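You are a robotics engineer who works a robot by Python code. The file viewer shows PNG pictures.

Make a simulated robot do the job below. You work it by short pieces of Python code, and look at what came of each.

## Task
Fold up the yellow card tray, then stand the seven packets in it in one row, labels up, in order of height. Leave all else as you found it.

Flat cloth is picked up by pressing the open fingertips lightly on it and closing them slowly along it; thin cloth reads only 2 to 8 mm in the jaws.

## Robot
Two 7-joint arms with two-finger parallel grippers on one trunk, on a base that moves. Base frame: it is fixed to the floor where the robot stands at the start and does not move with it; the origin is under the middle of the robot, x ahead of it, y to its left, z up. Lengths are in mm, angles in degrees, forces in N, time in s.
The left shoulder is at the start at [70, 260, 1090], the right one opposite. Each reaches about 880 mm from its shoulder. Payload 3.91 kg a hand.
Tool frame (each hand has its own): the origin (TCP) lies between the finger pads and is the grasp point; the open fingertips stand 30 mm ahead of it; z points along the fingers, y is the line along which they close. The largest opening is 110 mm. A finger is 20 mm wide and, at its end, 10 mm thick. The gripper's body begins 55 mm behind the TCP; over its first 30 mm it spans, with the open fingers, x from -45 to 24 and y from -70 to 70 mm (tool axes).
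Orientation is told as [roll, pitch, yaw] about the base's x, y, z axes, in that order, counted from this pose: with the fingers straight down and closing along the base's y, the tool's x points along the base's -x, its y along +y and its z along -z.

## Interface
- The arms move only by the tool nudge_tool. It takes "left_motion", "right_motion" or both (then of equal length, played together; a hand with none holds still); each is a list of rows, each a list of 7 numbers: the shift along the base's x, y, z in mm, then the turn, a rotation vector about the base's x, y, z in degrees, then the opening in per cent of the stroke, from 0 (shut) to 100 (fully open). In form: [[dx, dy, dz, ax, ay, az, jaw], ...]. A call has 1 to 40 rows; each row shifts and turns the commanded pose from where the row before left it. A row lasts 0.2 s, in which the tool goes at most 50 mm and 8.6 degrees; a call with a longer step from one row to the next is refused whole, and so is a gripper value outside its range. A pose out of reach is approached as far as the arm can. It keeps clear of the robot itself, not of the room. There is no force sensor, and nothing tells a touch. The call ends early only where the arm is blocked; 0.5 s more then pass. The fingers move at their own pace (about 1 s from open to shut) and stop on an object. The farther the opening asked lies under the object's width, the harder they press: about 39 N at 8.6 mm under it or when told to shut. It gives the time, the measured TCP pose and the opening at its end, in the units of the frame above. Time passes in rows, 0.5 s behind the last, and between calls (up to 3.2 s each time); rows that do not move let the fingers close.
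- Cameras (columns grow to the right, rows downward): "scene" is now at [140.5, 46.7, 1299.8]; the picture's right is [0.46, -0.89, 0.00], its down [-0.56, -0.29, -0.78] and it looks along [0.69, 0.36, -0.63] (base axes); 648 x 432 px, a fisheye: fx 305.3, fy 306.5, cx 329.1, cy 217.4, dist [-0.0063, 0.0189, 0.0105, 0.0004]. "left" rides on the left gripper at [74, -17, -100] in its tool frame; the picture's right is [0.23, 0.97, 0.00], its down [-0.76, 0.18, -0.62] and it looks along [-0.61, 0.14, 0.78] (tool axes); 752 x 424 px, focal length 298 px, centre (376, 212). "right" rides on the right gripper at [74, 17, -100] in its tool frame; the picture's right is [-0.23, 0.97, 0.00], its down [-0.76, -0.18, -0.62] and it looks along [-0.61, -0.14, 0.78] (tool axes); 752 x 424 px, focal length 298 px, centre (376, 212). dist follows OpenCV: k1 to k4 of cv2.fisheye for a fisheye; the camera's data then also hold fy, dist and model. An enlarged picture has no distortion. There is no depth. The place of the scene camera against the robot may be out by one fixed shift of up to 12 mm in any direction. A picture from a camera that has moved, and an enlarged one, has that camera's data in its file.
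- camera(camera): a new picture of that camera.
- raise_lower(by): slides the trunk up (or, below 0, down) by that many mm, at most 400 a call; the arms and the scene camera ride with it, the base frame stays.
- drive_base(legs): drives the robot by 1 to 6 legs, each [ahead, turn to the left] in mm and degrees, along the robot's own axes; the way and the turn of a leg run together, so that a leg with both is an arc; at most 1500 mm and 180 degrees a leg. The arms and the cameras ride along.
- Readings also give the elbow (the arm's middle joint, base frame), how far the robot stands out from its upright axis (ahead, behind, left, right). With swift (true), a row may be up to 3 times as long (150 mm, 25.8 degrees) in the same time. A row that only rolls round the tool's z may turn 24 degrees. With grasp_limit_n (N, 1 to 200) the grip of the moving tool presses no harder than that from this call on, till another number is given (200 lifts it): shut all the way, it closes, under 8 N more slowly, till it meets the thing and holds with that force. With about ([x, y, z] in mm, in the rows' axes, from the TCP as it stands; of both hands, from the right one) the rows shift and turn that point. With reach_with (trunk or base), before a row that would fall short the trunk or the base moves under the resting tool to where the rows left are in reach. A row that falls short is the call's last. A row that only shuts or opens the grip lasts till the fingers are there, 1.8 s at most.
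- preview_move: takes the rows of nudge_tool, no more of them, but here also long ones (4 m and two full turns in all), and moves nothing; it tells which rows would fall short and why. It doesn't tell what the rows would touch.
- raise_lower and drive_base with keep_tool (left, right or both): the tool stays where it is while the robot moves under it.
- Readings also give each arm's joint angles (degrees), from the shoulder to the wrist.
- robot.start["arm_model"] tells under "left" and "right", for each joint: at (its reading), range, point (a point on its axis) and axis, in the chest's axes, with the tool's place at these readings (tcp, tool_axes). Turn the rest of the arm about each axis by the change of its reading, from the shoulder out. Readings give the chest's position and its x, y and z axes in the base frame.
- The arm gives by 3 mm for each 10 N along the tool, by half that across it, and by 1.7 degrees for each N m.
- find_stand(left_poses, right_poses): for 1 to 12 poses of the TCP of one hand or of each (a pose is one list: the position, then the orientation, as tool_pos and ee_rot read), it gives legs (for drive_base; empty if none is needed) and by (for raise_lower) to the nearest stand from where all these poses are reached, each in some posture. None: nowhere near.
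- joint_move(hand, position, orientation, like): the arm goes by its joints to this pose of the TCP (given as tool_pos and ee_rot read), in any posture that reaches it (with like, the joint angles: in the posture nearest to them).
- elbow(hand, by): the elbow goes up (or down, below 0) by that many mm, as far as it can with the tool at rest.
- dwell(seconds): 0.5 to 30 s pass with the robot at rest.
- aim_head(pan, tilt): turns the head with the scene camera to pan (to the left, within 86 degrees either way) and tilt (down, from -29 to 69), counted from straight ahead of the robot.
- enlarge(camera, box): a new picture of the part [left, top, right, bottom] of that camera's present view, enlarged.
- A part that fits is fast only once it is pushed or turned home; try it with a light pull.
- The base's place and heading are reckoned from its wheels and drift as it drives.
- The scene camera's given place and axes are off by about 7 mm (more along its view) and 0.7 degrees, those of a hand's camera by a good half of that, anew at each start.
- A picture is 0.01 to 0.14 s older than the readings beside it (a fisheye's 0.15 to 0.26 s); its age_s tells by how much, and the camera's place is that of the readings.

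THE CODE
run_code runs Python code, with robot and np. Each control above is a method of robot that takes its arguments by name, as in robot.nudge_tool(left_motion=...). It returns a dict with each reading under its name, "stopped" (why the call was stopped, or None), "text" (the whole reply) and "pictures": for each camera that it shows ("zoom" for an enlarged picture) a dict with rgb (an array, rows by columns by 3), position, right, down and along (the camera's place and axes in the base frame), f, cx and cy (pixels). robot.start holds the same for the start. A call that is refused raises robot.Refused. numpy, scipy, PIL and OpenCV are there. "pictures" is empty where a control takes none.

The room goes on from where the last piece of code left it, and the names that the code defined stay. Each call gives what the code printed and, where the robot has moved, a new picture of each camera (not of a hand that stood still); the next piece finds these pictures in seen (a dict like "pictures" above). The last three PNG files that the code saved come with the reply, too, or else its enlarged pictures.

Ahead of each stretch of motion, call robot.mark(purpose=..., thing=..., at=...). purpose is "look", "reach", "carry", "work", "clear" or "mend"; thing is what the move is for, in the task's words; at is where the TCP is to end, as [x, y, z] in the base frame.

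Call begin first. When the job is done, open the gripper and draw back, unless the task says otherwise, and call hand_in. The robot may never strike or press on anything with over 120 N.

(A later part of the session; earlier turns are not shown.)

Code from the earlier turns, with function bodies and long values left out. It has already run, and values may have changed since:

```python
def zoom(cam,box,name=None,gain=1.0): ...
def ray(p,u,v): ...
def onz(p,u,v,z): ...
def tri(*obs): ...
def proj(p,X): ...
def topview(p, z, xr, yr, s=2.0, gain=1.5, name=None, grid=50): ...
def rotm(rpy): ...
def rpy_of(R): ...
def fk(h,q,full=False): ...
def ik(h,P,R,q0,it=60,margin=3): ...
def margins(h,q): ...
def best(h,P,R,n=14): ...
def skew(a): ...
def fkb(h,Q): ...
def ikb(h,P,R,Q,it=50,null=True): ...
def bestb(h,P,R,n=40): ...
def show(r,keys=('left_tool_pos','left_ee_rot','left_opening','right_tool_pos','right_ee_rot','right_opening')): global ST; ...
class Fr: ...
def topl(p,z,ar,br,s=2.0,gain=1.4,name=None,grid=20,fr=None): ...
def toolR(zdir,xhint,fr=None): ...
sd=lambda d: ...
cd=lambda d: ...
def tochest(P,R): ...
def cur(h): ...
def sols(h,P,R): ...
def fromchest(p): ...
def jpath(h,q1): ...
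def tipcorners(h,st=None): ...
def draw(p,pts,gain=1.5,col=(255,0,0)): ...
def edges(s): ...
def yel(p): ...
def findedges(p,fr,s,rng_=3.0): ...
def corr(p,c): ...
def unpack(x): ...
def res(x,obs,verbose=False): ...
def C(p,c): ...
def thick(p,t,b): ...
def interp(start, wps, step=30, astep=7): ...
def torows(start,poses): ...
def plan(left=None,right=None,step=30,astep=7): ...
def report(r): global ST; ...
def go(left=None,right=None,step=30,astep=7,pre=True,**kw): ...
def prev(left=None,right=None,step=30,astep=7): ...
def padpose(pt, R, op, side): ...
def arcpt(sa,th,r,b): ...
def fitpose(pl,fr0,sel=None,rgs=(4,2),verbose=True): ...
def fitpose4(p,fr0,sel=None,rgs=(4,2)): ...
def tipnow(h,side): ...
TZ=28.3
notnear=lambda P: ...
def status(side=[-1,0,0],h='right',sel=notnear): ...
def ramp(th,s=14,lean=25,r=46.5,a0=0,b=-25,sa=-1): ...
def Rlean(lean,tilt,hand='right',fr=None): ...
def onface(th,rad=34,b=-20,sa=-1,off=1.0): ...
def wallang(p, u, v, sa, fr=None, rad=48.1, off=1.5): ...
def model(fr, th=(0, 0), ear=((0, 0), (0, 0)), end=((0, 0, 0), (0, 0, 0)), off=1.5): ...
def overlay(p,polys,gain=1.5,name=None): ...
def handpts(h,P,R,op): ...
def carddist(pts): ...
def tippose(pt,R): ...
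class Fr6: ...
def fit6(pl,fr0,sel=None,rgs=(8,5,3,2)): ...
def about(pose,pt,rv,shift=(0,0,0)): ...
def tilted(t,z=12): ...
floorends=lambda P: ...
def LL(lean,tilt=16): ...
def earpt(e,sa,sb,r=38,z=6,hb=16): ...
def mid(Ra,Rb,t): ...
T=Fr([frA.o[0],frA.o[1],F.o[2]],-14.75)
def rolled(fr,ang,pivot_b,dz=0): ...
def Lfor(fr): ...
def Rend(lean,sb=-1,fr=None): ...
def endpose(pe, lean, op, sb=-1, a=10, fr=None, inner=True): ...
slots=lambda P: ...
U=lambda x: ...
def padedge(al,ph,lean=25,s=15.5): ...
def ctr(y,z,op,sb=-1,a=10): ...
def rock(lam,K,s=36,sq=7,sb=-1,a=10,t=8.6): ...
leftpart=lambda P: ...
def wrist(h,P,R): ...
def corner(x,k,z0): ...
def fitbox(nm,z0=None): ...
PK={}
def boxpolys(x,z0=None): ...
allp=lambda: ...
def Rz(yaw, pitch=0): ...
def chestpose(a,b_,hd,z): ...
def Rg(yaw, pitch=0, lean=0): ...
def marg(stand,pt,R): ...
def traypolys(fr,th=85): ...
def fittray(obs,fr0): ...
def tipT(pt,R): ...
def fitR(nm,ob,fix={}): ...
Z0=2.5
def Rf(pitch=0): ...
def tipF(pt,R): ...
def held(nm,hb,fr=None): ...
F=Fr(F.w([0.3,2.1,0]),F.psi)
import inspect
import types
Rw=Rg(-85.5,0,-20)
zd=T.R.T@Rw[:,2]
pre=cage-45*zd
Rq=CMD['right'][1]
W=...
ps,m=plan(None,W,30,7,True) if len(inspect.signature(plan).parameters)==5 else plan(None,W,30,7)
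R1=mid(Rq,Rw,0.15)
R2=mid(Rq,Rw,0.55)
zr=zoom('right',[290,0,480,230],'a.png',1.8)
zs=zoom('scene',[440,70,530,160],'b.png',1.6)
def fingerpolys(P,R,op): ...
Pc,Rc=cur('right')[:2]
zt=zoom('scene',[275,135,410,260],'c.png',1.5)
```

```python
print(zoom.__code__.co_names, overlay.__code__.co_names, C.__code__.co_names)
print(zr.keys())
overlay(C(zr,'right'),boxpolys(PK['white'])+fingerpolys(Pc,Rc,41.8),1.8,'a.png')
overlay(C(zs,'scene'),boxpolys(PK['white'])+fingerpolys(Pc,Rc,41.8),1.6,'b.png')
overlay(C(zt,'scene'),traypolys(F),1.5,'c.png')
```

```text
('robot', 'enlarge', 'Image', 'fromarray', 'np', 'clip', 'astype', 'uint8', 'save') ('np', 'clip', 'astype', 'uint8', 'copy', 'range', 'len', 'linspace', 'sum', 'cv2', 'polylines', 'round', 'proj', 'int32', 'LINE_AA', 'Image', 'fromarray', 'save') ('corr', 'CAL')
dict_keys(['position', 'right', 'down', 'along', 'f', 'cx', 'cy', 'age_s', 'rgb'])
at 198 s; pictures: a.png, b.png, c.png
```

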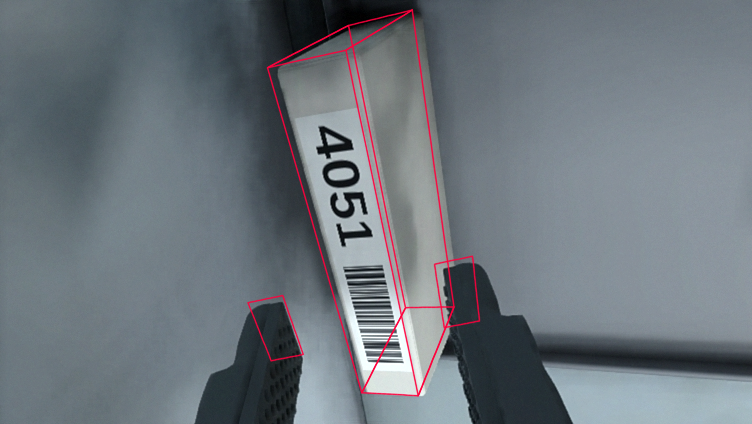

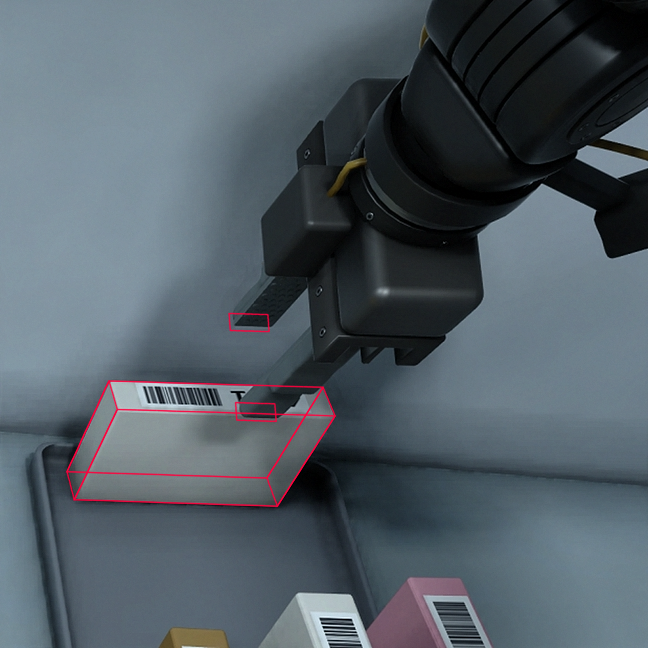

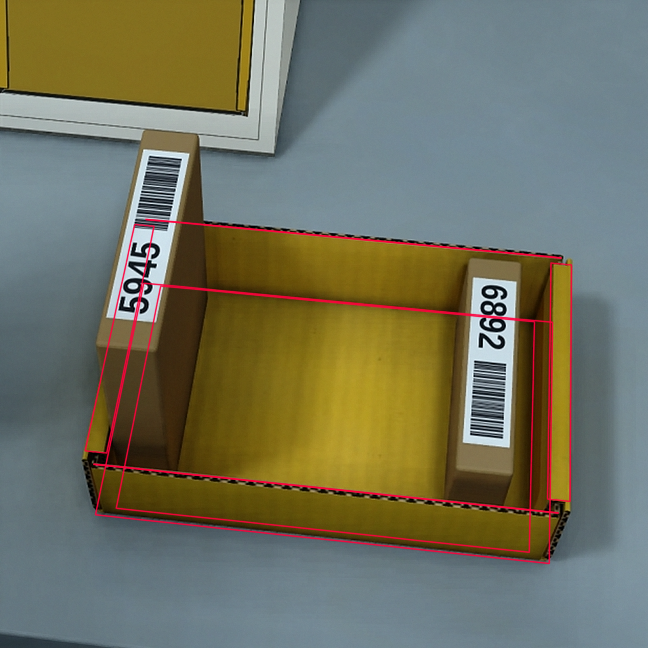

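```python
a0,b0=305.4+1.0,-336.4
nv=np.array([np.cos(np.radians(4.5)),np.sin(np.radians(4.5)),0])
def cp(d,z): return np.array([a0,b0,z+0.5])+d*nv
W=[(tipT(cp(0.7,54.3)-14*zd,Rw),Rw,42,18),
   (tipT(cp(0.7,54.3),Rw),Rw,42,8),
   (tipT(cp(-3.5,54.4),Rw),Rw,33,6),
   (tipT(cp(-11.5,57.1),Rw),Rw,33,5),
   (tipT(cp(-19.5,58.7),Rw),Rw,33,5),
   (None,None,0)]
prev(None,W)
robot.mark(purpose='reach',thing='white packet 4051',at=list(map(float,tipT(cp(-19.5,58.7),Rw))))
r=go(right=W,grasp_limit_n=25)
zs=zoom('scene',[440,80,520,150],'b.png',1.6)
zr=zoom('right',[290,40,480,270],'a.png',1.8)
```

```text
10 rows
every row is in reach
stopped: None t 201.6
left at [-67.3 281.3 110.4] err [ 0.8 -0.1  2.5] rot err [ 0.1  0.  -0. ] open 21.6 q [108, 32, -120, 118, -65, 5, -5]
right at [ 287.6 -344.2   85.7] err [ 0.4 -0.5 -0.1] rot err [-0.1  0.1 -0.2] open 23.7 q [95, 37, -115, 58, -56, 5, 31]
at 202 s; pictures: scene, right, b.png, a.png
```

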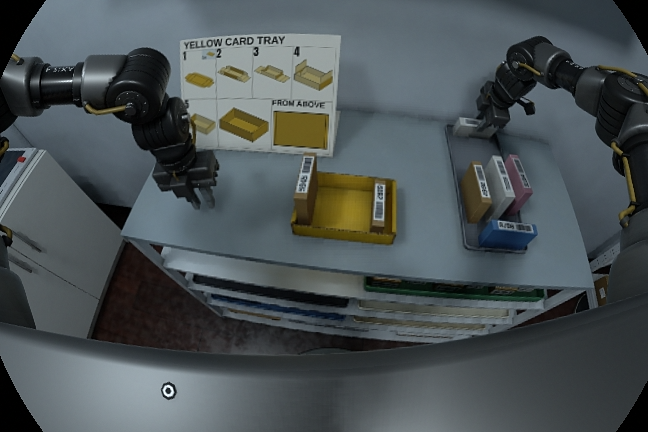

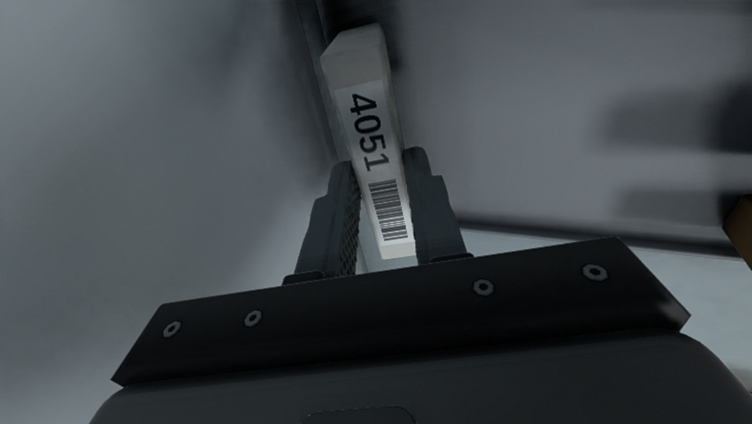

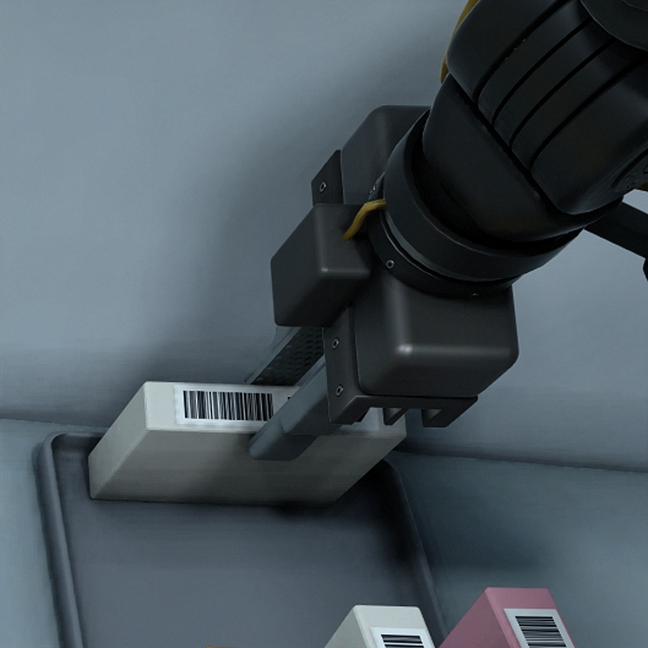

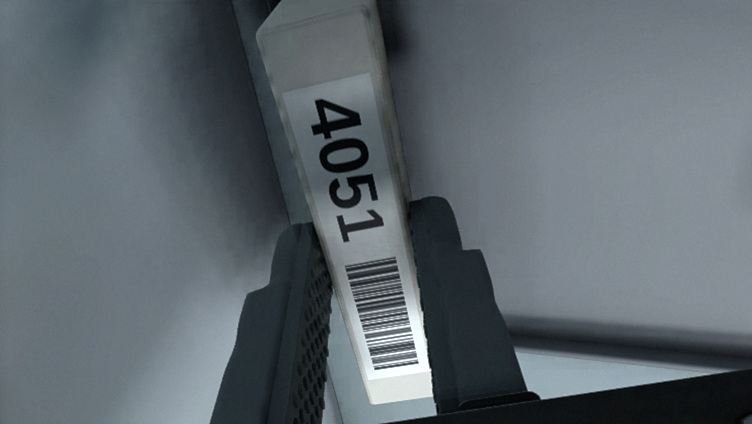

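```python
def inhand(nm,depth,dx=0,pit=0,rol=0,PR=None,t=24.2):
    P,R=cur('right')[:2] if PR is None else PR
    w,h=PK[nm][3],PK[nm][5]
    Rl=rotm([0,0,0]) if False else np.eye(3)
    cp_,sp_=np.cos(np.radians(pit)),np.sin(np.radians(pit)); cr,sr=np.cos(np.radians(rol)),np.sin(np.radians(rol))
    Rl=np.array([[cp_,0,sp_],[0,1,0],[-sp_,0,cp_]])@np.array([[1,0,0],[0,cr,-sr],[0,sr,cr]])
    o=np.array([0,0,TZ-depth])
    def pt(i,j,k): return P+R@(o+Rl@np.array([dx+i*w/2,j*t/2,k*h]))
    cs=[(-1,-1),(1,-1),(1,1),(-1,1)]
    pol=[np.array([pt(i,j,0) for i,j in cs]),np.array([pt(i,j,1) for i,j in cs])]
    for i,j in cs: pol.append(np.array([pt(i,j,0),pt(i,j,1)]))
    return pol
Pc,Rc=cur('right')[:2]
zr=zoom('right',[270,10,500,280])
pol=inhand('white',8)+fingerpolys(Pc,Rc,23.7)
overlay(C(zr,'right'),pol,1.8,'a.png')
overlay(C(zs,'scene'),pol,1.6,'b.png')
```

```text
at 202 s; pictures: a.png, b.png
```

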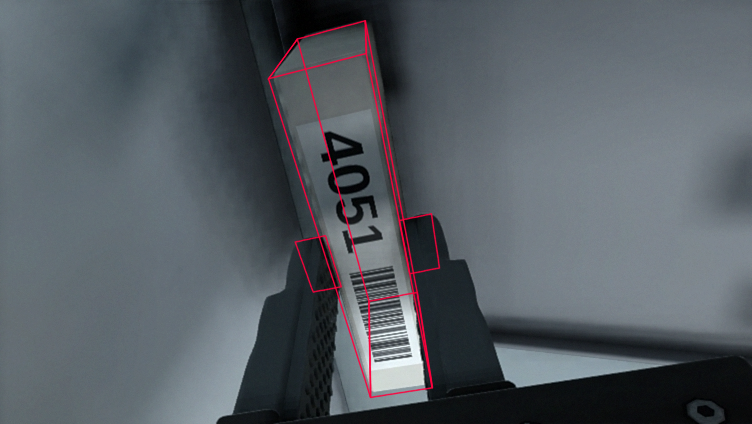

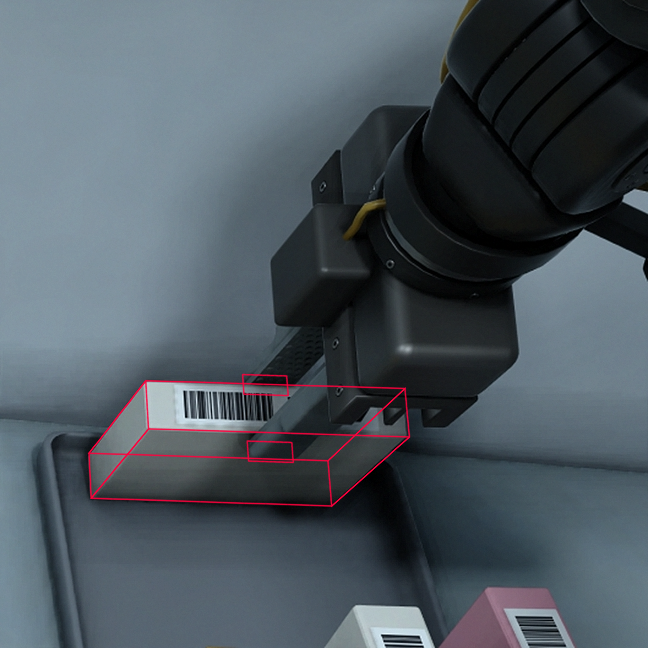

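```python
R0=Rg(F.psi-T.psi,0,0)
hbw=63.4-8
Ra=mid(Rw,R0,0.08); Rb=mid(Rw,R0,0.35); Rc_=mid(Rw,R0,0.8)
W=[(tipT([276,-336,92],Ra),Ra,0,18),
   (tipT([230,-280,128],Rb),Rb,0,30),
   (tipT([80,-110,132],Rc_),Rc_,0,34),
   (tipF([14,-48,124],R0),R0,0,28),
   (tipF([0.5,-38,hbw+60],R0),R0,0,12)]
def polydist(ps,nm,depth,others):
    for p in ps['right']:
        pol=inhand(nm,depth,PR=(p[0],p[1]))
        pts=np.array([T.l(a+(b-a)*s) for a,b in zip(pol[1],np.roll(pol[1],1,0)) for s in np.linspace(0,1,8)])
        ds=[]
        for o in others:
            x=PK[o]; c,s=np.cos(np.radians(x[2])),np.sin(np.radians(x[2]))
            d=pts[:,:2]-x[:2]; u=np.abs(d@[c,s])-x[3]/2; v=np.abs(d@[-s,c])-x[4]/2; w=pts[:,2]-(Z0+x[5])
            ds.append(np.sqrt(np.maximum(u,0)**2+np.maximum(v,0)**2+np.maximum(w,0)**2).min())
        hl=np.array([T.l(q) for q in handpts('right',p[0],p[1],24)])
        print(T.l(p[0]+TZ*p[1][:,2]).round(), 'low',pts[:,2].min().round(), 'dist',np.round(ds,1),'maxa',hl[:,0].max().round())
ps,m=plan(None,W,30,7)
polydist(ps,'white',8,['4998','7839'])
prev(None,W)
```

```text
[ 281. -337.   76.] low 19.0 dist [169.4 169.8] maxa 323.0
[ 276. -336.   92.] low 34.0 dist [160.  161.4] maxa 319.0
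[ 265. -322.  101.] low 43.0 dist [142.4 148. ] maxa 311.0
[ 253. -308.  110.] low 51.0 dist [126.  136.4] maxa 301.0
[ 242. -294.  119.] low 59.0 dist [111.2 126.9] maxa 291.0
[ 230. -280.  128.] low 68.0 dist [ 98.5 119.7] maxa 281.0
[ 209. -256.  129.] low 68.0 dist [ 88.2 114.1] maxa 259.0
[ 187. -231.  129.] low 69.0 dist [ 84.  113.6] maxa 237.0
[ 166. -207.  130.] low 69.0 dist [ 85.7 118.4] maxa 218.0
[ 144. -182.  130.] low 70.0 dist [ 92.5 128.3] maxa 207.0
[ 123. -158.  131.] low 71.0 dist [104.3 142.8] maxa 195.0
[ 101. -134.  131.] low 72.0 dist [121.  163.2] maxa 183.0
[  80. -110.  132.] low 73.0 dist [143.1 187.6] maxa 169.0
[ 60. -94. 130.] low 72.0 dist [160.8 206.2] maxa 155.0
[ 41. -77. 128.] low 71.0 dist [180.7 226.5] maxa 141.0
[ 21. -61. 126.] low 70.0 dist [201.1 247.5] maxa 125.0
[  2. -45. 124.] low 69.0 dist [221.5 268.4] maxa 109.0
[ -5. -40. 120.] low 64.0 dist [226.7 273.8] maxa 102.0
[-12. -35. 115.] low 60.0 dist [231.9 279.2] maxa 96.0
19 rows
every row is in reach
at 202 s; pictures: scene
```

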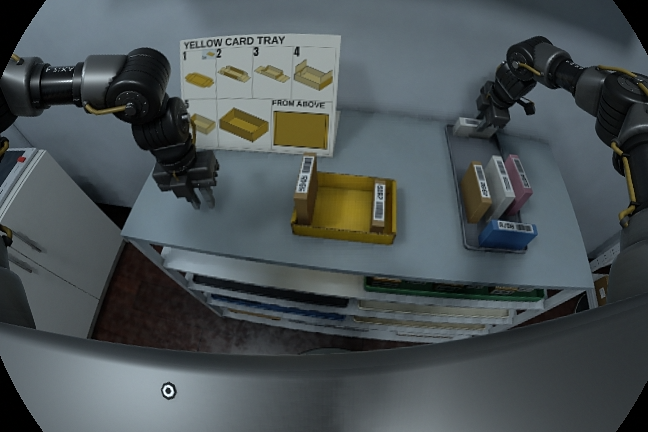

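```python
robot.mark(purpose='carry',thing='white packet 4051',at=list(map(float,tipF([0.5,-53,hbw],R0))))
r=go(right=W)
def Fbox(a,b,nm,yaw=0,z=0,t=24.4):
    w,h=PK[nm][3],PK[nm][5]
    c,s=np.cos(np.radians(yaw)),np.sin(np.radians(yaw))
    def pt(i,j,k): return F.w([a+c*i*w/2-s*j*t/2,b+s*i*w/2+c*j*t/2,z+k*h])
    cs=[(-1,-1),(1,-1),(1,1),(-1,1)]
    pol=[np.array([pt(i,j,0) for i,j in cs]),np.array([pt(i,j,1) for i,j in cs])]
    for i,j in cs: pol.append(np.array([pt(i,j,0),pt(i,j,1)]))
    return pol
zs=zoom('scene',[275,125,410,260]); zr=zoom('right',[200,0,560,290])
pol=inhand('white',8)
overlay(C(zr,'right'),pol+Fbox(0.7,-67.8,'6892')[:1]+traypolys(F),1.8,'a.png')
overlay(C(zs,'scene'),pol+Fbox(0.7,-67.8,'6892'),1.6,'b.png')
```

```text
stopped: None t 205.8
left at [-67.3 281.7 110.3] err [0.8 0.3 2.4] rot err [ -0.1   0.4 165.7] open 21.6 q [109, 32, -120, 118, -65, 5, -5]
right at [ -0.9 -38.5 142.6] err [-1.4 -0.5 -1.1] rot err [  0.2  -0.1 165.5] open 23.7 q [108, 13, -110, 109, -69, 12, 15]
at 206 s; pictures: scene, right, a.png, b.png
```

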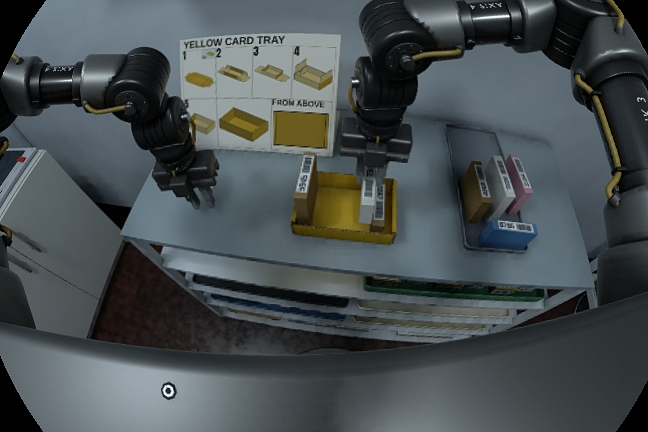

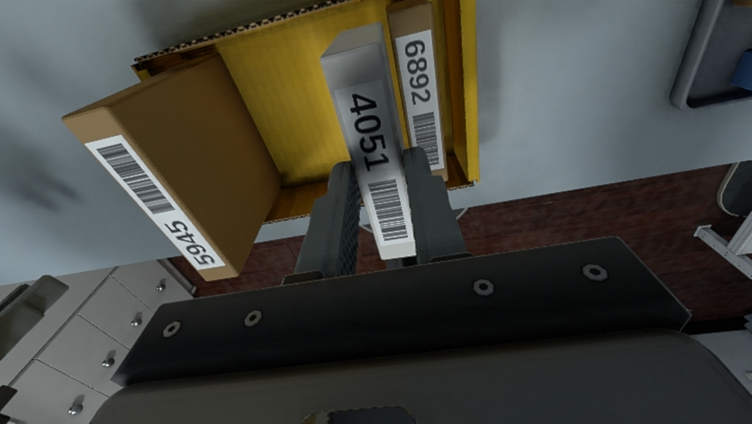

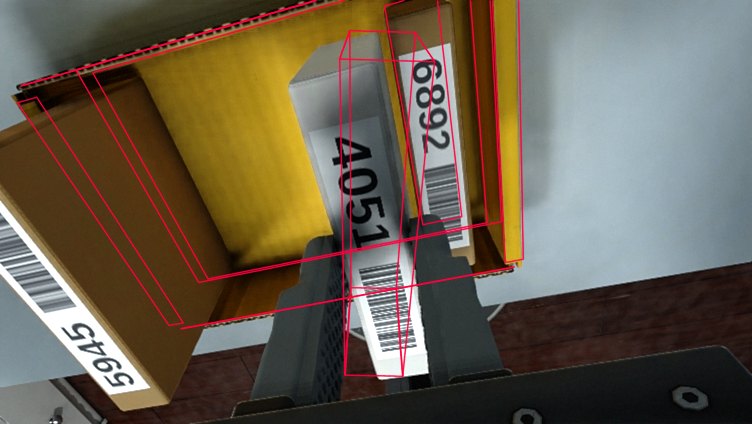

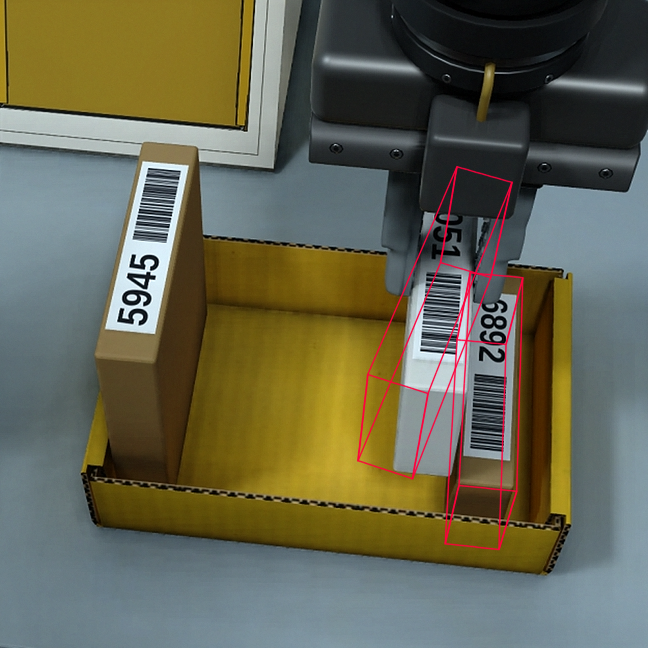

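```python
Rv=R0.copy()
R0=np.diag([-1.,1,-1])
import dis
used=set()
def gl(co):
    s={i.argval for i in dis.get_instructions(co) if i.opname=='LOAD_GLOBAL'}
    for c in co.co_consts:
        if isinstance(c,types.CodeType): s|=gl(c)
    return s
todo=['go','prev','Rg','tipF','tipT','zoom','C','overlay','boxpolys','sols','fittray','handpts','mid','cur','onz','tri','proj','traypolys','Rf','inhand','Fbox']
seenf=set()
while todo:
    f=todo.pop()
    if f in seenf: continue
    seenf.add(f)
    o=globals().get(f)
    if isinstance(o,types.FunctionType) and o.__module__ in (None,'__main__',go.__module__):
        todo+=list(gl(o.__code__))
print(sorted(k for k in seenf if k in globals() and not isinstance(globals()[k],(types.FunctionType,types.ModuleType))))
print(np.abs(Rg(F.psi-T.psi,0,0)-Rv).max())
Pc,Rc=cur('right')[:2]; print(F.R.T@Rc)
pol=inhand('white',8)
overlay(C(zr,'right'),pol+Fbox(0.7,-67.8,'6892')[1:2]+traypolys(F),1.8,'a.png')
overlay(C(zs,'scene'),pol+Fbox(0.7,-67.8,'6892'),1.6,'b.png')
```

```text
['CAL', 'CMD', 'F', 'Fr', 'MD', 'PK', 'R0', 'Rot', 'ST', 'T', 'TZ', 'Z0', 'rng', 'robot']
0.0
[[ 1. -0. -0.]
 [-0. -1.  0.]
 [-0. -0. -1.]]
at 206 s; pictures: a.png, b.png
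```

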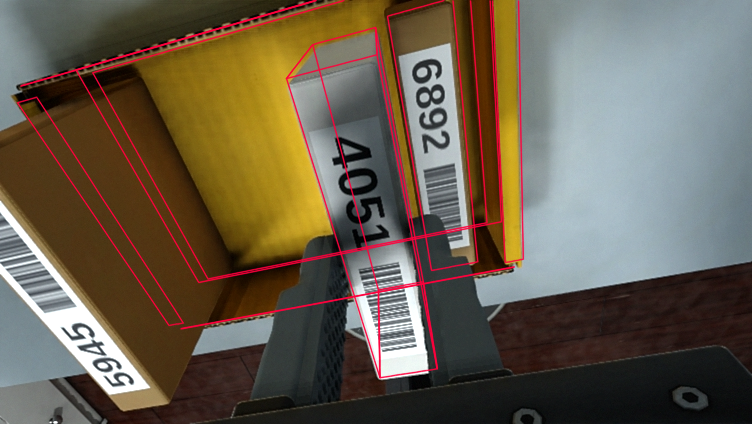

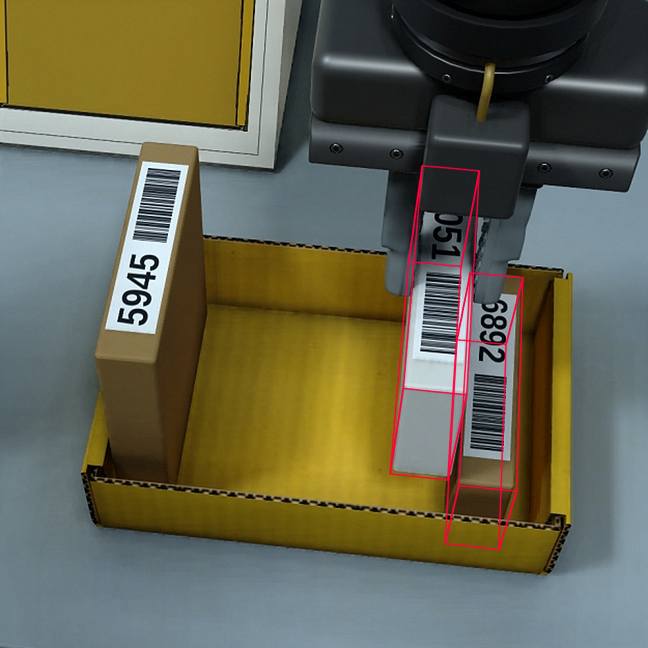

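```python
W=[(tipF([2,-38,hbw+40],Rv),Rv,0,12),
   (tipF([2,-38,hbw+8],Rv),Rv,0,16),
   (tipF([2,-41,hbw+3.5],Rv),Rv,0,6),
   (tipF([2,-56.8,hbw+3.2],Rv),Rv,0,4.5)]
robot.mark(purpose='carry',thing='white packet 4051',at=list(map(float,tipF([2,-57,hbw],Rv))))
r=go(right=W)
zs=zoom('scene',[275,125,410,260]); zr=zoom('right',[260,0,520,290])
pol=inhand('white',8)
overlay(C(zr,'right'),pol[:1]+Fbox(0.7,-82.3,'6892')[1:2]+traypolys(F),2.0,'a.png')
overlay(C(zs,'scene'),pol[:1]+Fbox(0.7,-82.3,'6892')[1:2]+traypolys(F),1.6,'b.png')
```

```text
stopped: None t 207.8
left at [-67.3 281.4 110.2] err [0.8 0.  2.3] rot err [ 0.1  0.1 -0. ] open 21.6 q [108, 32, -120, 118, -65, 4, -5]
right at [  1.7 -56.   86.9] err [-0.3  0.8  0. ] rot err [0.2 0.2 0.1] open 23.7 q [102, 15, -115, 109, -66, 4, 12]
at 208 s; pictures: scene, right, a.png, b.png
```

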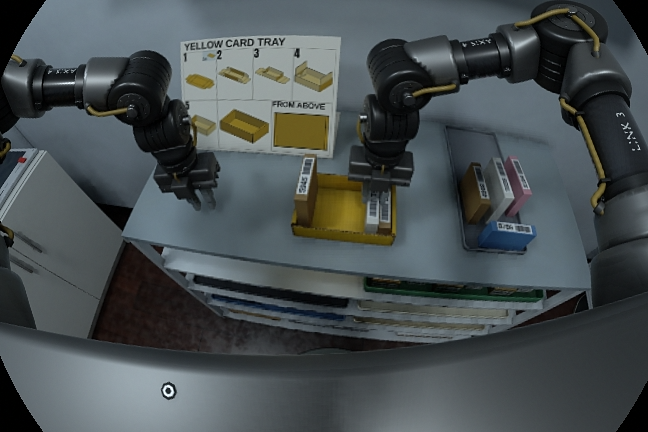

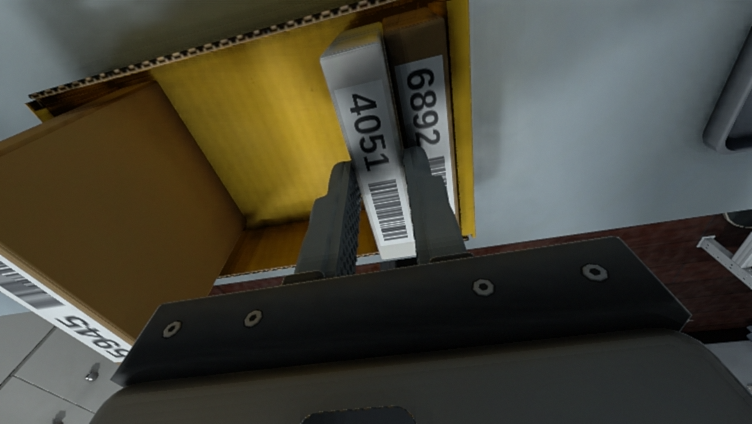

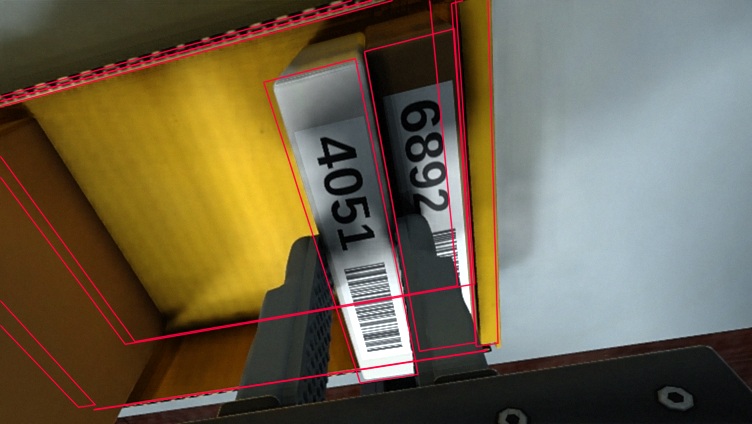

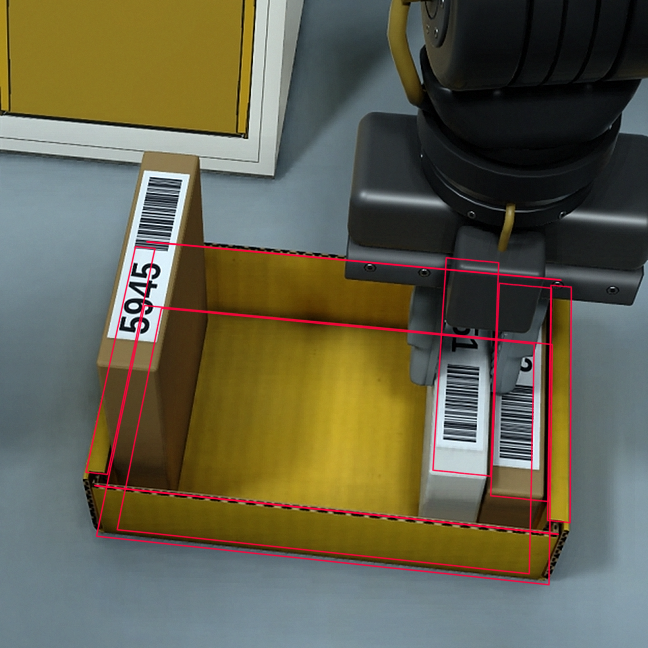

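```python
r=go(right=[(tipF([2,-58.4,hbw+2],Rv),Rv,0,3),(tipF([2,-58.4,hbw-0.6],Rv),Rv,0,3)])
zs=zoom('scene',[335,170,410,250]); 
pol=inhand('white',8)
overlay(C(zs,'scene'),pol[:1]+traypolys(F),1.6,'b.png')
Rb_=Rg(-90.4,0,0)
x=PK['8786']
Wn=[(tipF([2,-58,hbw+28],Rv),Rv,31,16),
    (tipT([-30,-110,108],mid(Rv,Rb_,0.2)),mid(Rv,Rb_,0.2),31),
    (tipT([-55,-290,120],mid(Rv,Rb_,0.8)),mid(Rv,Rb_,0.8),42),
    (tipT([x[0],x[1],Z0+x[5]+28],Rb_),Rb_,42,25)]
prev(None,Wn)
```

```text
stopped: None t 208.5
left at [-69.3 281.7 109.9] err [-1.2  0.3  2. ] rot err [ 0.1  0.  -0. ] open 21.6 q [108, 32, -120, 118, -65, 4, -5]
right at [ -0.5 -58.2  85.9] err [-2.5  0.2  2.8] rot err [0.4 0.  0.2] open 23.7 q [101, 15, -115, 109, -66, 4, 12]
16 rows
every row is in reach
at 209 s; pictures: scene, b.png
```

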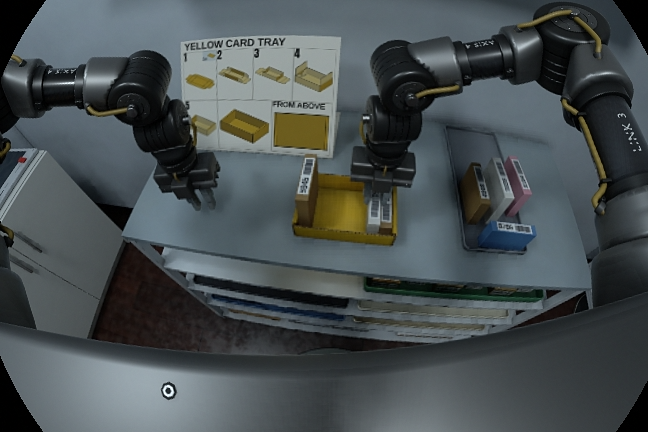

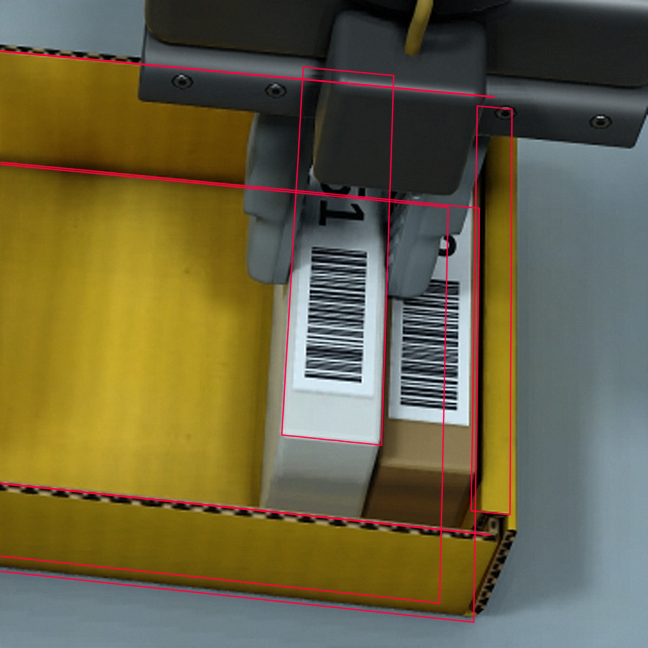

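```python
robot.mark(purpose='clear',thing='white packet 4051',at=list(map(float,tipF([2,-58,hbw+28],Rv))))
r=go(right=[(tipF([1.5,-58.3,hbw+2],Rv),Rv,0,4),(None,None,32),(tipF([1.5,-58.3,hbw+28],Rv),Rv,32,16)])
robot.mark(purpose='reach',thing='blue packet 8786',at=list(map(float,tipT([x[0],x[1],Z0+x[5]-7.5],Rb_))))
Wn=[(tipT([-30,-110,108],mid(Rv,Rb_,0.2)),mid(Rv,Rb_,0.2),32),
    (tipT([-55,-290,120],mid(Rv,Rb_,0.8)),mid(Rv,Rb_,0.8),42),
    (tipT([x[0],x[1],Z0+x[5]+28],Rb_),Rb_,42,25)]
r=go(right=Wn,step=34,astep=8)
Pc,Rc=cur('right')[:2]
zr=zoom('right',[260,0,520,290]); zs=zoom('scene',[450,170,560,270]); zt=zoom('scene',[275,135,410,260])
overlay(C(zr,'right'),boxpolys(PK['8786'])+fingerpolys(Pc,Rc,42),1.8,'a.png')
overlay(C(zs,'scene'),boxpolys(PK['8786'])+fingerpolys(Pc,Rc,42),1.6,'b.png')
overlay(C(zt,'scene'),traypolys(F)+Fbox(0.7,-82.3,'6892')[1:2]+Fbox(-1,-57.9,'white')[1:2],1.5,'c.png')
```

```text
stopped: None t 210.0
left at [-67.2 281.3 109.1] err [ 0.9 -0.1  1.2] rot err [ 0.1  0.  -0. ] open 21.6 q [108, 32, -120, 118, -65, 4, -5]
right at [  1.3 -57.6 111.6] err [-0.2  0.7 -0.1] rot err [0. 0. 0.] open 32.0 q [104, 15, -113, 110, -67, 6, 13]
stopped: None t 213.2
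left at [-67.1 281.3 109.1] err [ 1.  -0.   1.2] rot err [ 0.1  0.  -0. ] open 21.6 q [108, 32, -120, 118, -65, 4, -5]
right at [ -41.3 -363.5  132.9] err [-0.6  0.1  0.9] rot err [-0.1 -0.1 -0. ] open 42.2 q [119, 65, -125, 131, -76, 3, 74]
at 213 s; pictures: scene, right, a.png, b.png, c.png
```

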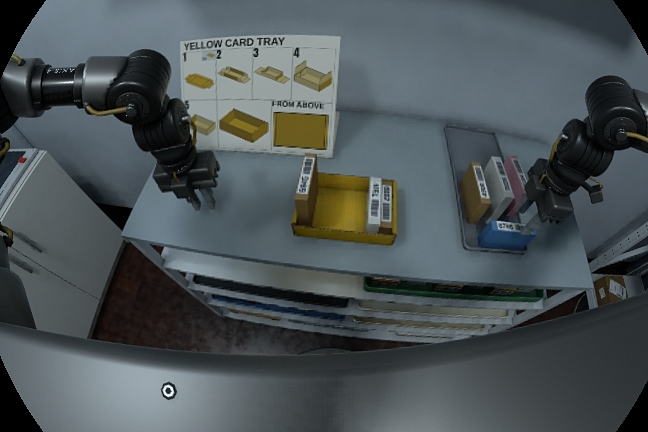

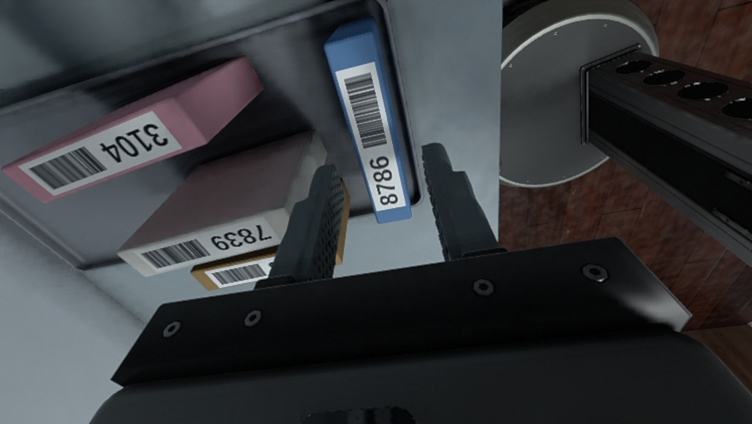

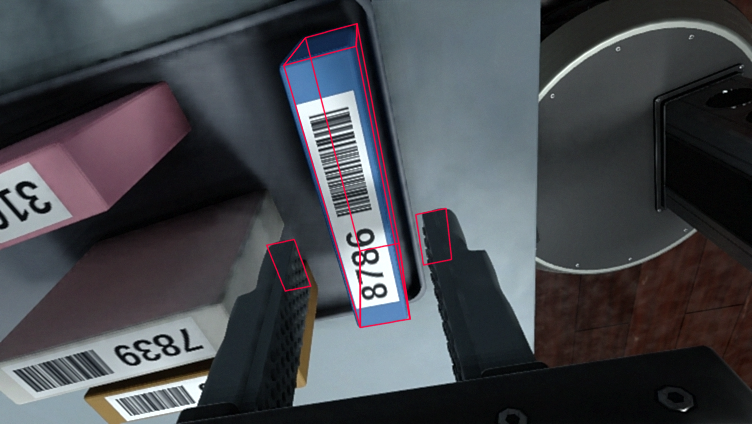

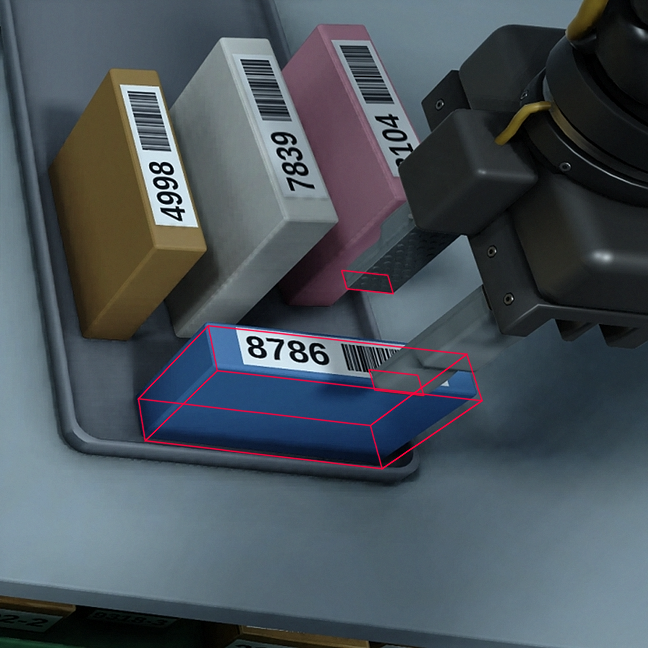

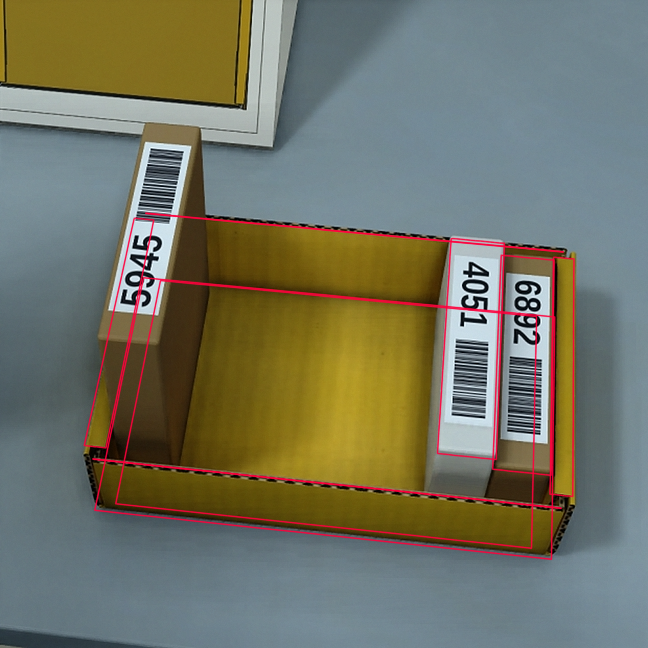

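```python
g=np.array([-49.2,-360.4,67.2])
r=go(right=[(tipT(g+[0,0,10],Rb_),Rb_,42,15),(tipT(g,Rb_),Rb_,42,6),(None,None,0)],grasp_limit_n=25)
Pc,Rc=cur('right')[:2]; print(T.l(Pc+TZ*Rc[:,2]))
zr=zoom('right',[270,10,500,280]); zs=zoom('scene',[470,190,560,270])
pol=inhand('8786',8)+fingerpolys(Pc,Rc,24)
overlay(C(zr,'right'),pol,1.8,'a.png')
overlay(C(zs,'scene'),pol,1.6,'b.png')
```

```text
stopped: None t 215.8
left at [-67.2 281.  109.1] err [ 0.9 -0.4  1.2] rot err [ 0.1  0.  -0. ] open 21.6 q [108, 32, -120, 118, -65, 4, -5]
right at [ -38.2 -363.2   95. ] err [ 1.3 -0.2 -0.5] rot err [-0.3  0.   0. ] open 24.1 q [112, 64, -126, 129, -72, -2, 72]
[ -47.92 -360.74   66.74]
at 216 s; pictures: scene, right, a.png, b.png
```

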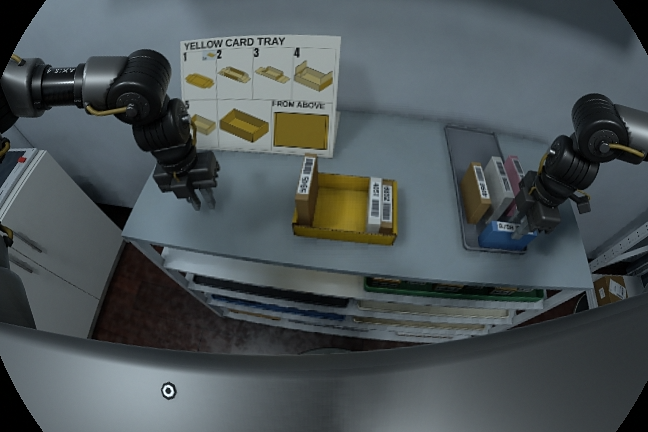

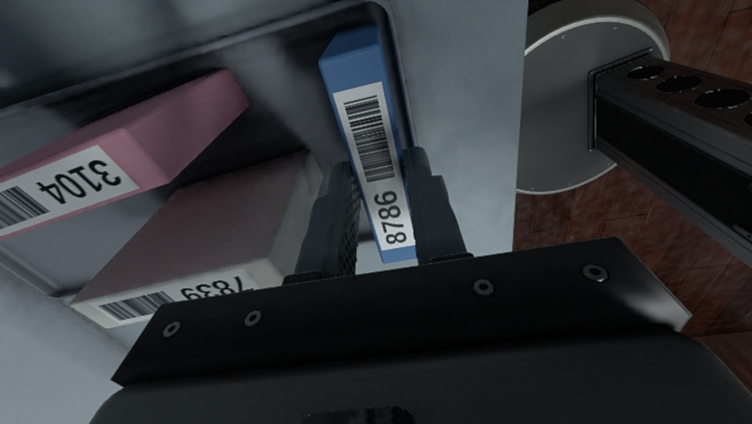

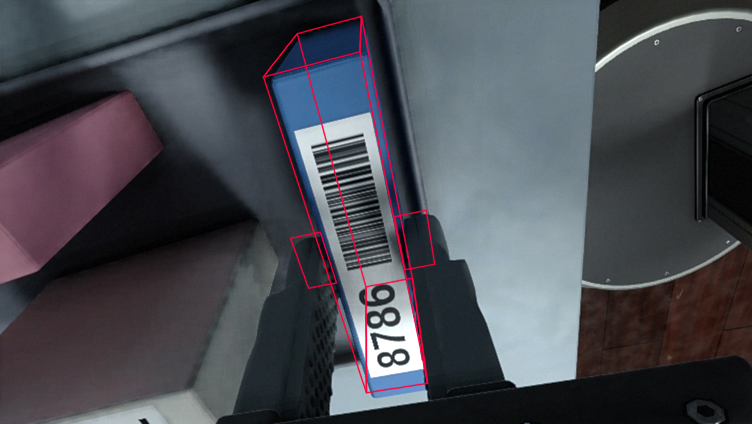

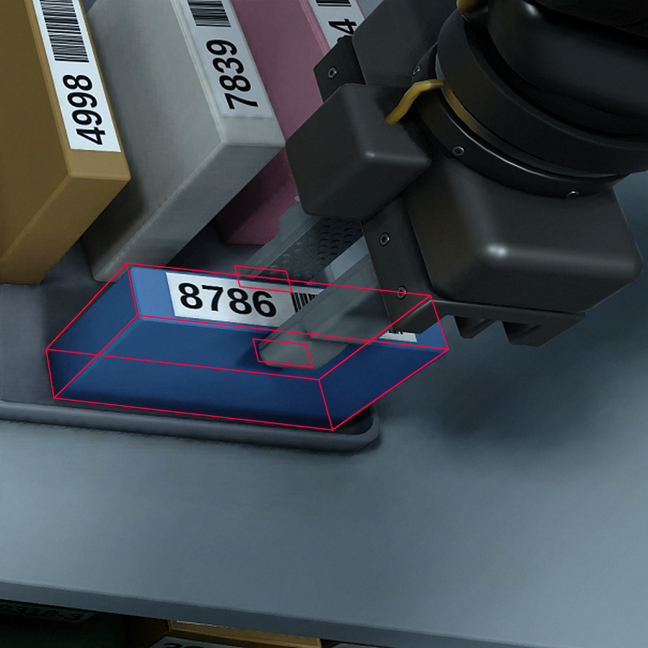

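```python
hbb=64.3
def mm(t): return mid(Rb_,Rv,t)
W=[(tipT([-52,-356,92],Rb_),Rb_,0,14),
   (tipT([-58,-290,128],mm(0.1)),mm(0.1),0,30),
   (tipT([-45,-170,146],mm(0.6)),mm(0.6),0,30),
   (tipF([-4,-55,hbb+78],Rv),Rv,0,30),
   (tipF([1,-28,hbb+68],Rv),Rv,0,16)]
ps,m=plan(None,W,30,8)
polydist(ps,'8786',9,['4998','7839'])
prev(None,W,30,8)
```

```text
[ -51. -358.   80.] low 15.0 dist [33.2 38.2] maxa 20.0
[ -52. -356.   92.] low 28.0 dist [34.5 39.5] maxa 18.0
[ -54. -334.  104.] low 40.0 dist [38.5 41.9] maxa 17.0
[ -56. -312.  116.] low 52.0 dist [40. 41.] maxa 16.0
[ -58. -290.  128.] low 64.0 dist [38.3 38. ] maxa 15.0
[ -56. -270.  131.] low 67.0 dist [28.  28.8] maxa 18.0
[ -54. -250.  134.] low 70.0 dist [14.3 37. ] maxa 20.0
[ -51. -230.  137.] low 73.0 dist [ 9.5 54.1] maxa 21.0
[ -49. -210.  140.] low 76.0 dist [24.8 70.8] maxa 20.0
[ -47. -190.  143.] low 79.0 dist [42.9 92.2] maxa 19.0
[ -45. -170.  146.] low 82.0 dist [ 67.  116.1] maxa 32.0
[ -39. -146.  145.] low 81.0 dist [ 95.5 144.3] maxa 47.0
[ -33. -123.  145.] low 80.0 dist [124.7 173.1] maxa 60.0
[-28. -99. 144.] low 80.0 dist [154.4 202.5] maxa 72.0
[-22. -76. 143.] low 79.0 dist [184.5 232.3] maxa 82.0
[-16. -52. 142.] low 78.0 dist [215.  262.5] maxa 91.0
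[-14. -39. 137.] low 73.0 dist [228.4 275.8] maxa 94.0
[-11. -25. 132.] low 68.0 dist [241.9 289.2] maxa 96.0
18 rows
every row is in reach
at 216 s; pictures: scene
```

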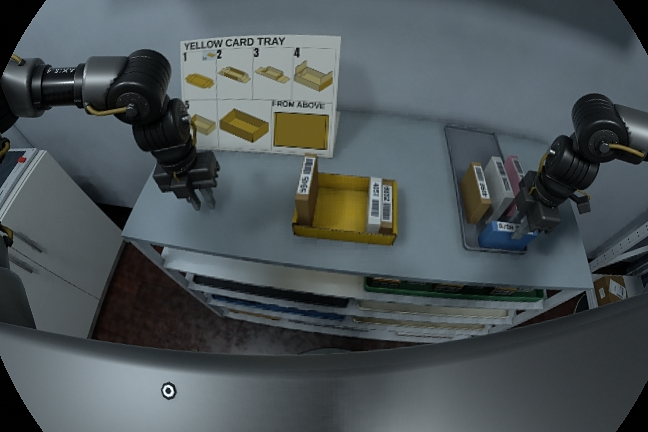

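```python
W=[(tipT([-52,-356,92],Rb_),Rb_,0,14),
   (tipT([-58,-250,134],mm(0.15)),mm(0.15),0,30),
   (tipT([-40,-140,146],mm(0.65)),mm(0.65),0,30),
   (tipF([-3,-50,hbb+77],Rv),Rv,0,30),
   (tipF([1,-28,hbb+68],Rv),Rv,0,16)]
ps,m=plan(None,W,30,8)
polydist(ps,'8786',9,['4998','7839'])
robot.mark(purpose='carry',thing='blue packet 8786',at=list(map(float,tipF([1,-34,hbb],Rv))))
r=go(right=W,step=30,astep=8)
zs=zoom('scene',[275,125,410,260]); zr=zoom('right',[200,0,560,290])
pol=inhand('8786',9)
overlay(C(zr,'right'),pol+Fbox(0,-58.5,'white')[1:2]+traypolys(F),1.8,'a.png')
overlay(C(zs,'scene'),pol+Fbox(0,-58.5,'white')[1:2],1.6,'b.png')
```

```text
[ -51. -358.   80.] low 15.0 dist [33.2 38.2] maxa 20.0
[ -52. -356.   92.] low 28.0 dist [34.5 39.5] maxa 18.0
[ -54. -329.  102.] low 38.0 dist [38.  41.1] maxa 18.0
[ -55. -303.  113.] low 49.0 dist [37.6 38.2] maxa 17.0
[ -57. -276.  123.] low 59.0 dist [34.3 34.5] maxa 17.0
[ -58. -250.  134.] low 70.0 dist [28.3 42. ] maxa 16.0
[ -55. -232.  136.] low 72.0 dist [17.7 53.5] maxa 19.0
[ -52. -213.  138.] low 74.0 dist [23.6 69.3] maxa 21.0
[ -49. -195.  140.] low 76.0 dist [37.3 84.6] maxa 22.0
[ -46. -177.  142.] low 78.0 dist [ 54.6 103.9] maxa 21.0
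[ -43. -158.  144.] low 80.0 dist [ 76.6 125.8] maxa 30.0
[ -40. -140.  146.] low 82.0 dist [ 99.9 148.8] maxa 43.0
[ -34. -117.  145.] low 81.0 dist [129.  177.5] maxa 58.0
[-27. -94. 144.] low 79.0 dist [158.9 206.9] maxa 71.0
[-21. -70. 142.] low 78.0 dist [189.2 237. ] maxa 83.0
[-15. -47. 141.] low 77.0 dist [220.  267.4] maxa 92.0
[-13. -36. 137.] low 73.0 dist [230.9 278.3] maxa 94.0
[-11. -25. 132.] low 68.0 dist [241.9 289.2] maxa 96.0
stopped: None t 219.9
left at [-67.3 281.3 109. ] err [ 0.8 -0.1  1.1] rot err [ 0.1  0.  -0. ] open 21.6 q [108, 32, -120, 118, -65, 4, -5]
right at [  1.9 -27.7 160. ] err [ 0.9  0.3 -0.6] rot err [-0.1  0.2 -0.1] open 24.1 q [111, 11, -113, 108, -66, 14, 16]
at 220 s; pictures: scene, right, a.png, b.png
```

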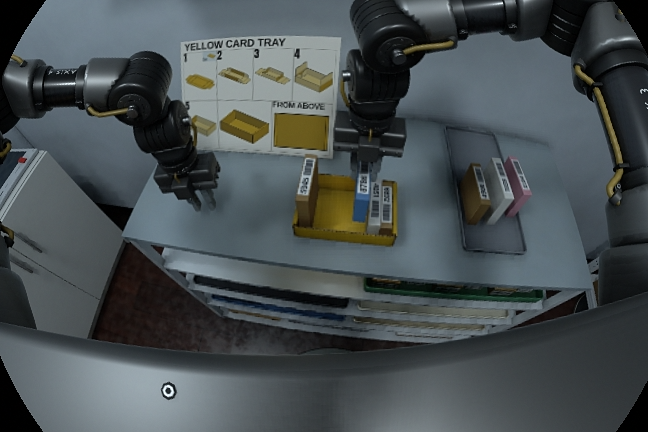

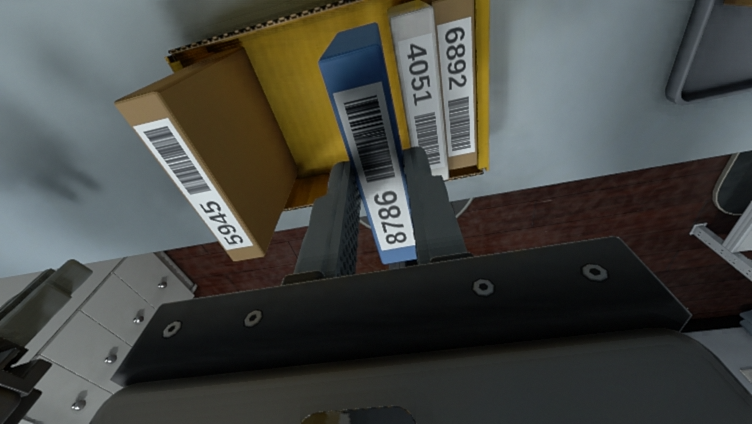

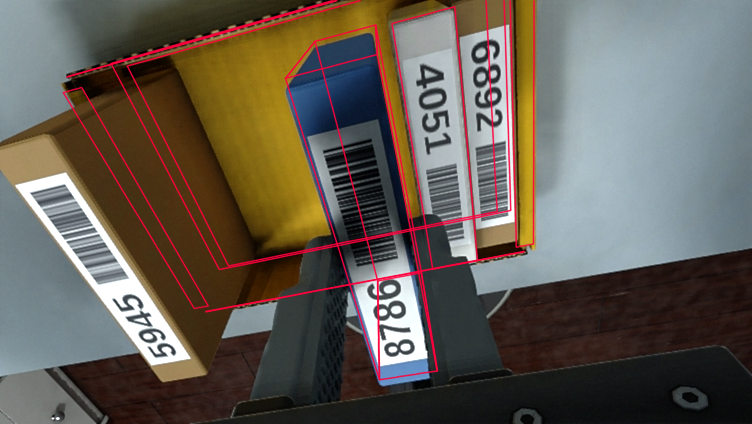

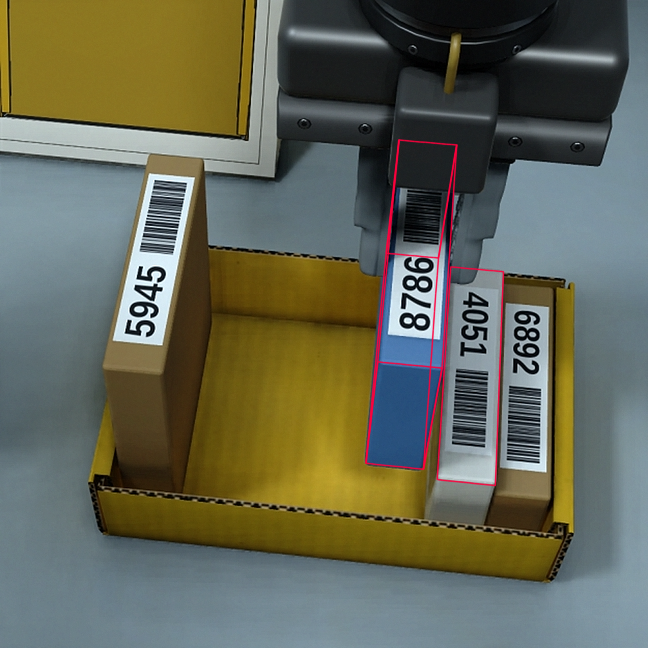

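```python
W=[(tipF([1.3,-28.3,hbb+45],Rv),Rv,0,12),
   (tipF([1.3,-28.5,hbb+10],Rv),Rv,0,18),
   (tipF([1.3,-30.5,hbb+3.5],Rv),Rv,0,7),
   (tipF([1.3,-34.3,hbb+2.5],Rv),Rv,0,4),
   (tipF([1.3,-34.3,hbb],Rv),Rv,0,3)]
r=go(right=W)
zs=zoom('scene',[315,160,410,255]); zr=zoom('right',[260,0,520,290])
pol=inhand('8786',9,-1.5)
overlay(C(zr,'right'),pol[:1]+Fbox(0,-58.5,'white')[1:2]+traypolys(F),2.0,'a.png')
overlay(C(zs,'scene'),pol[:1]+traypolys(F),1.6,'b.png')
```

```text
stopped: None t 221.5
left at [-67.5 281.2 109.3] err [ 0.7 -0.1  1.4] rot err [ 0.1  0.  -0. ] open 21.6 q [108, 32, -120, 118, -65, 4, -5]
right at [  2.4 -33.3  94.1] err [1.1 1.  1.5] rot err [ 0.   0.1 -0.2] open 24.1 q [104, 11, -117, 106, -63, 6, 14]
at 222 s; pictures: scene, right, a.png, b.png
```

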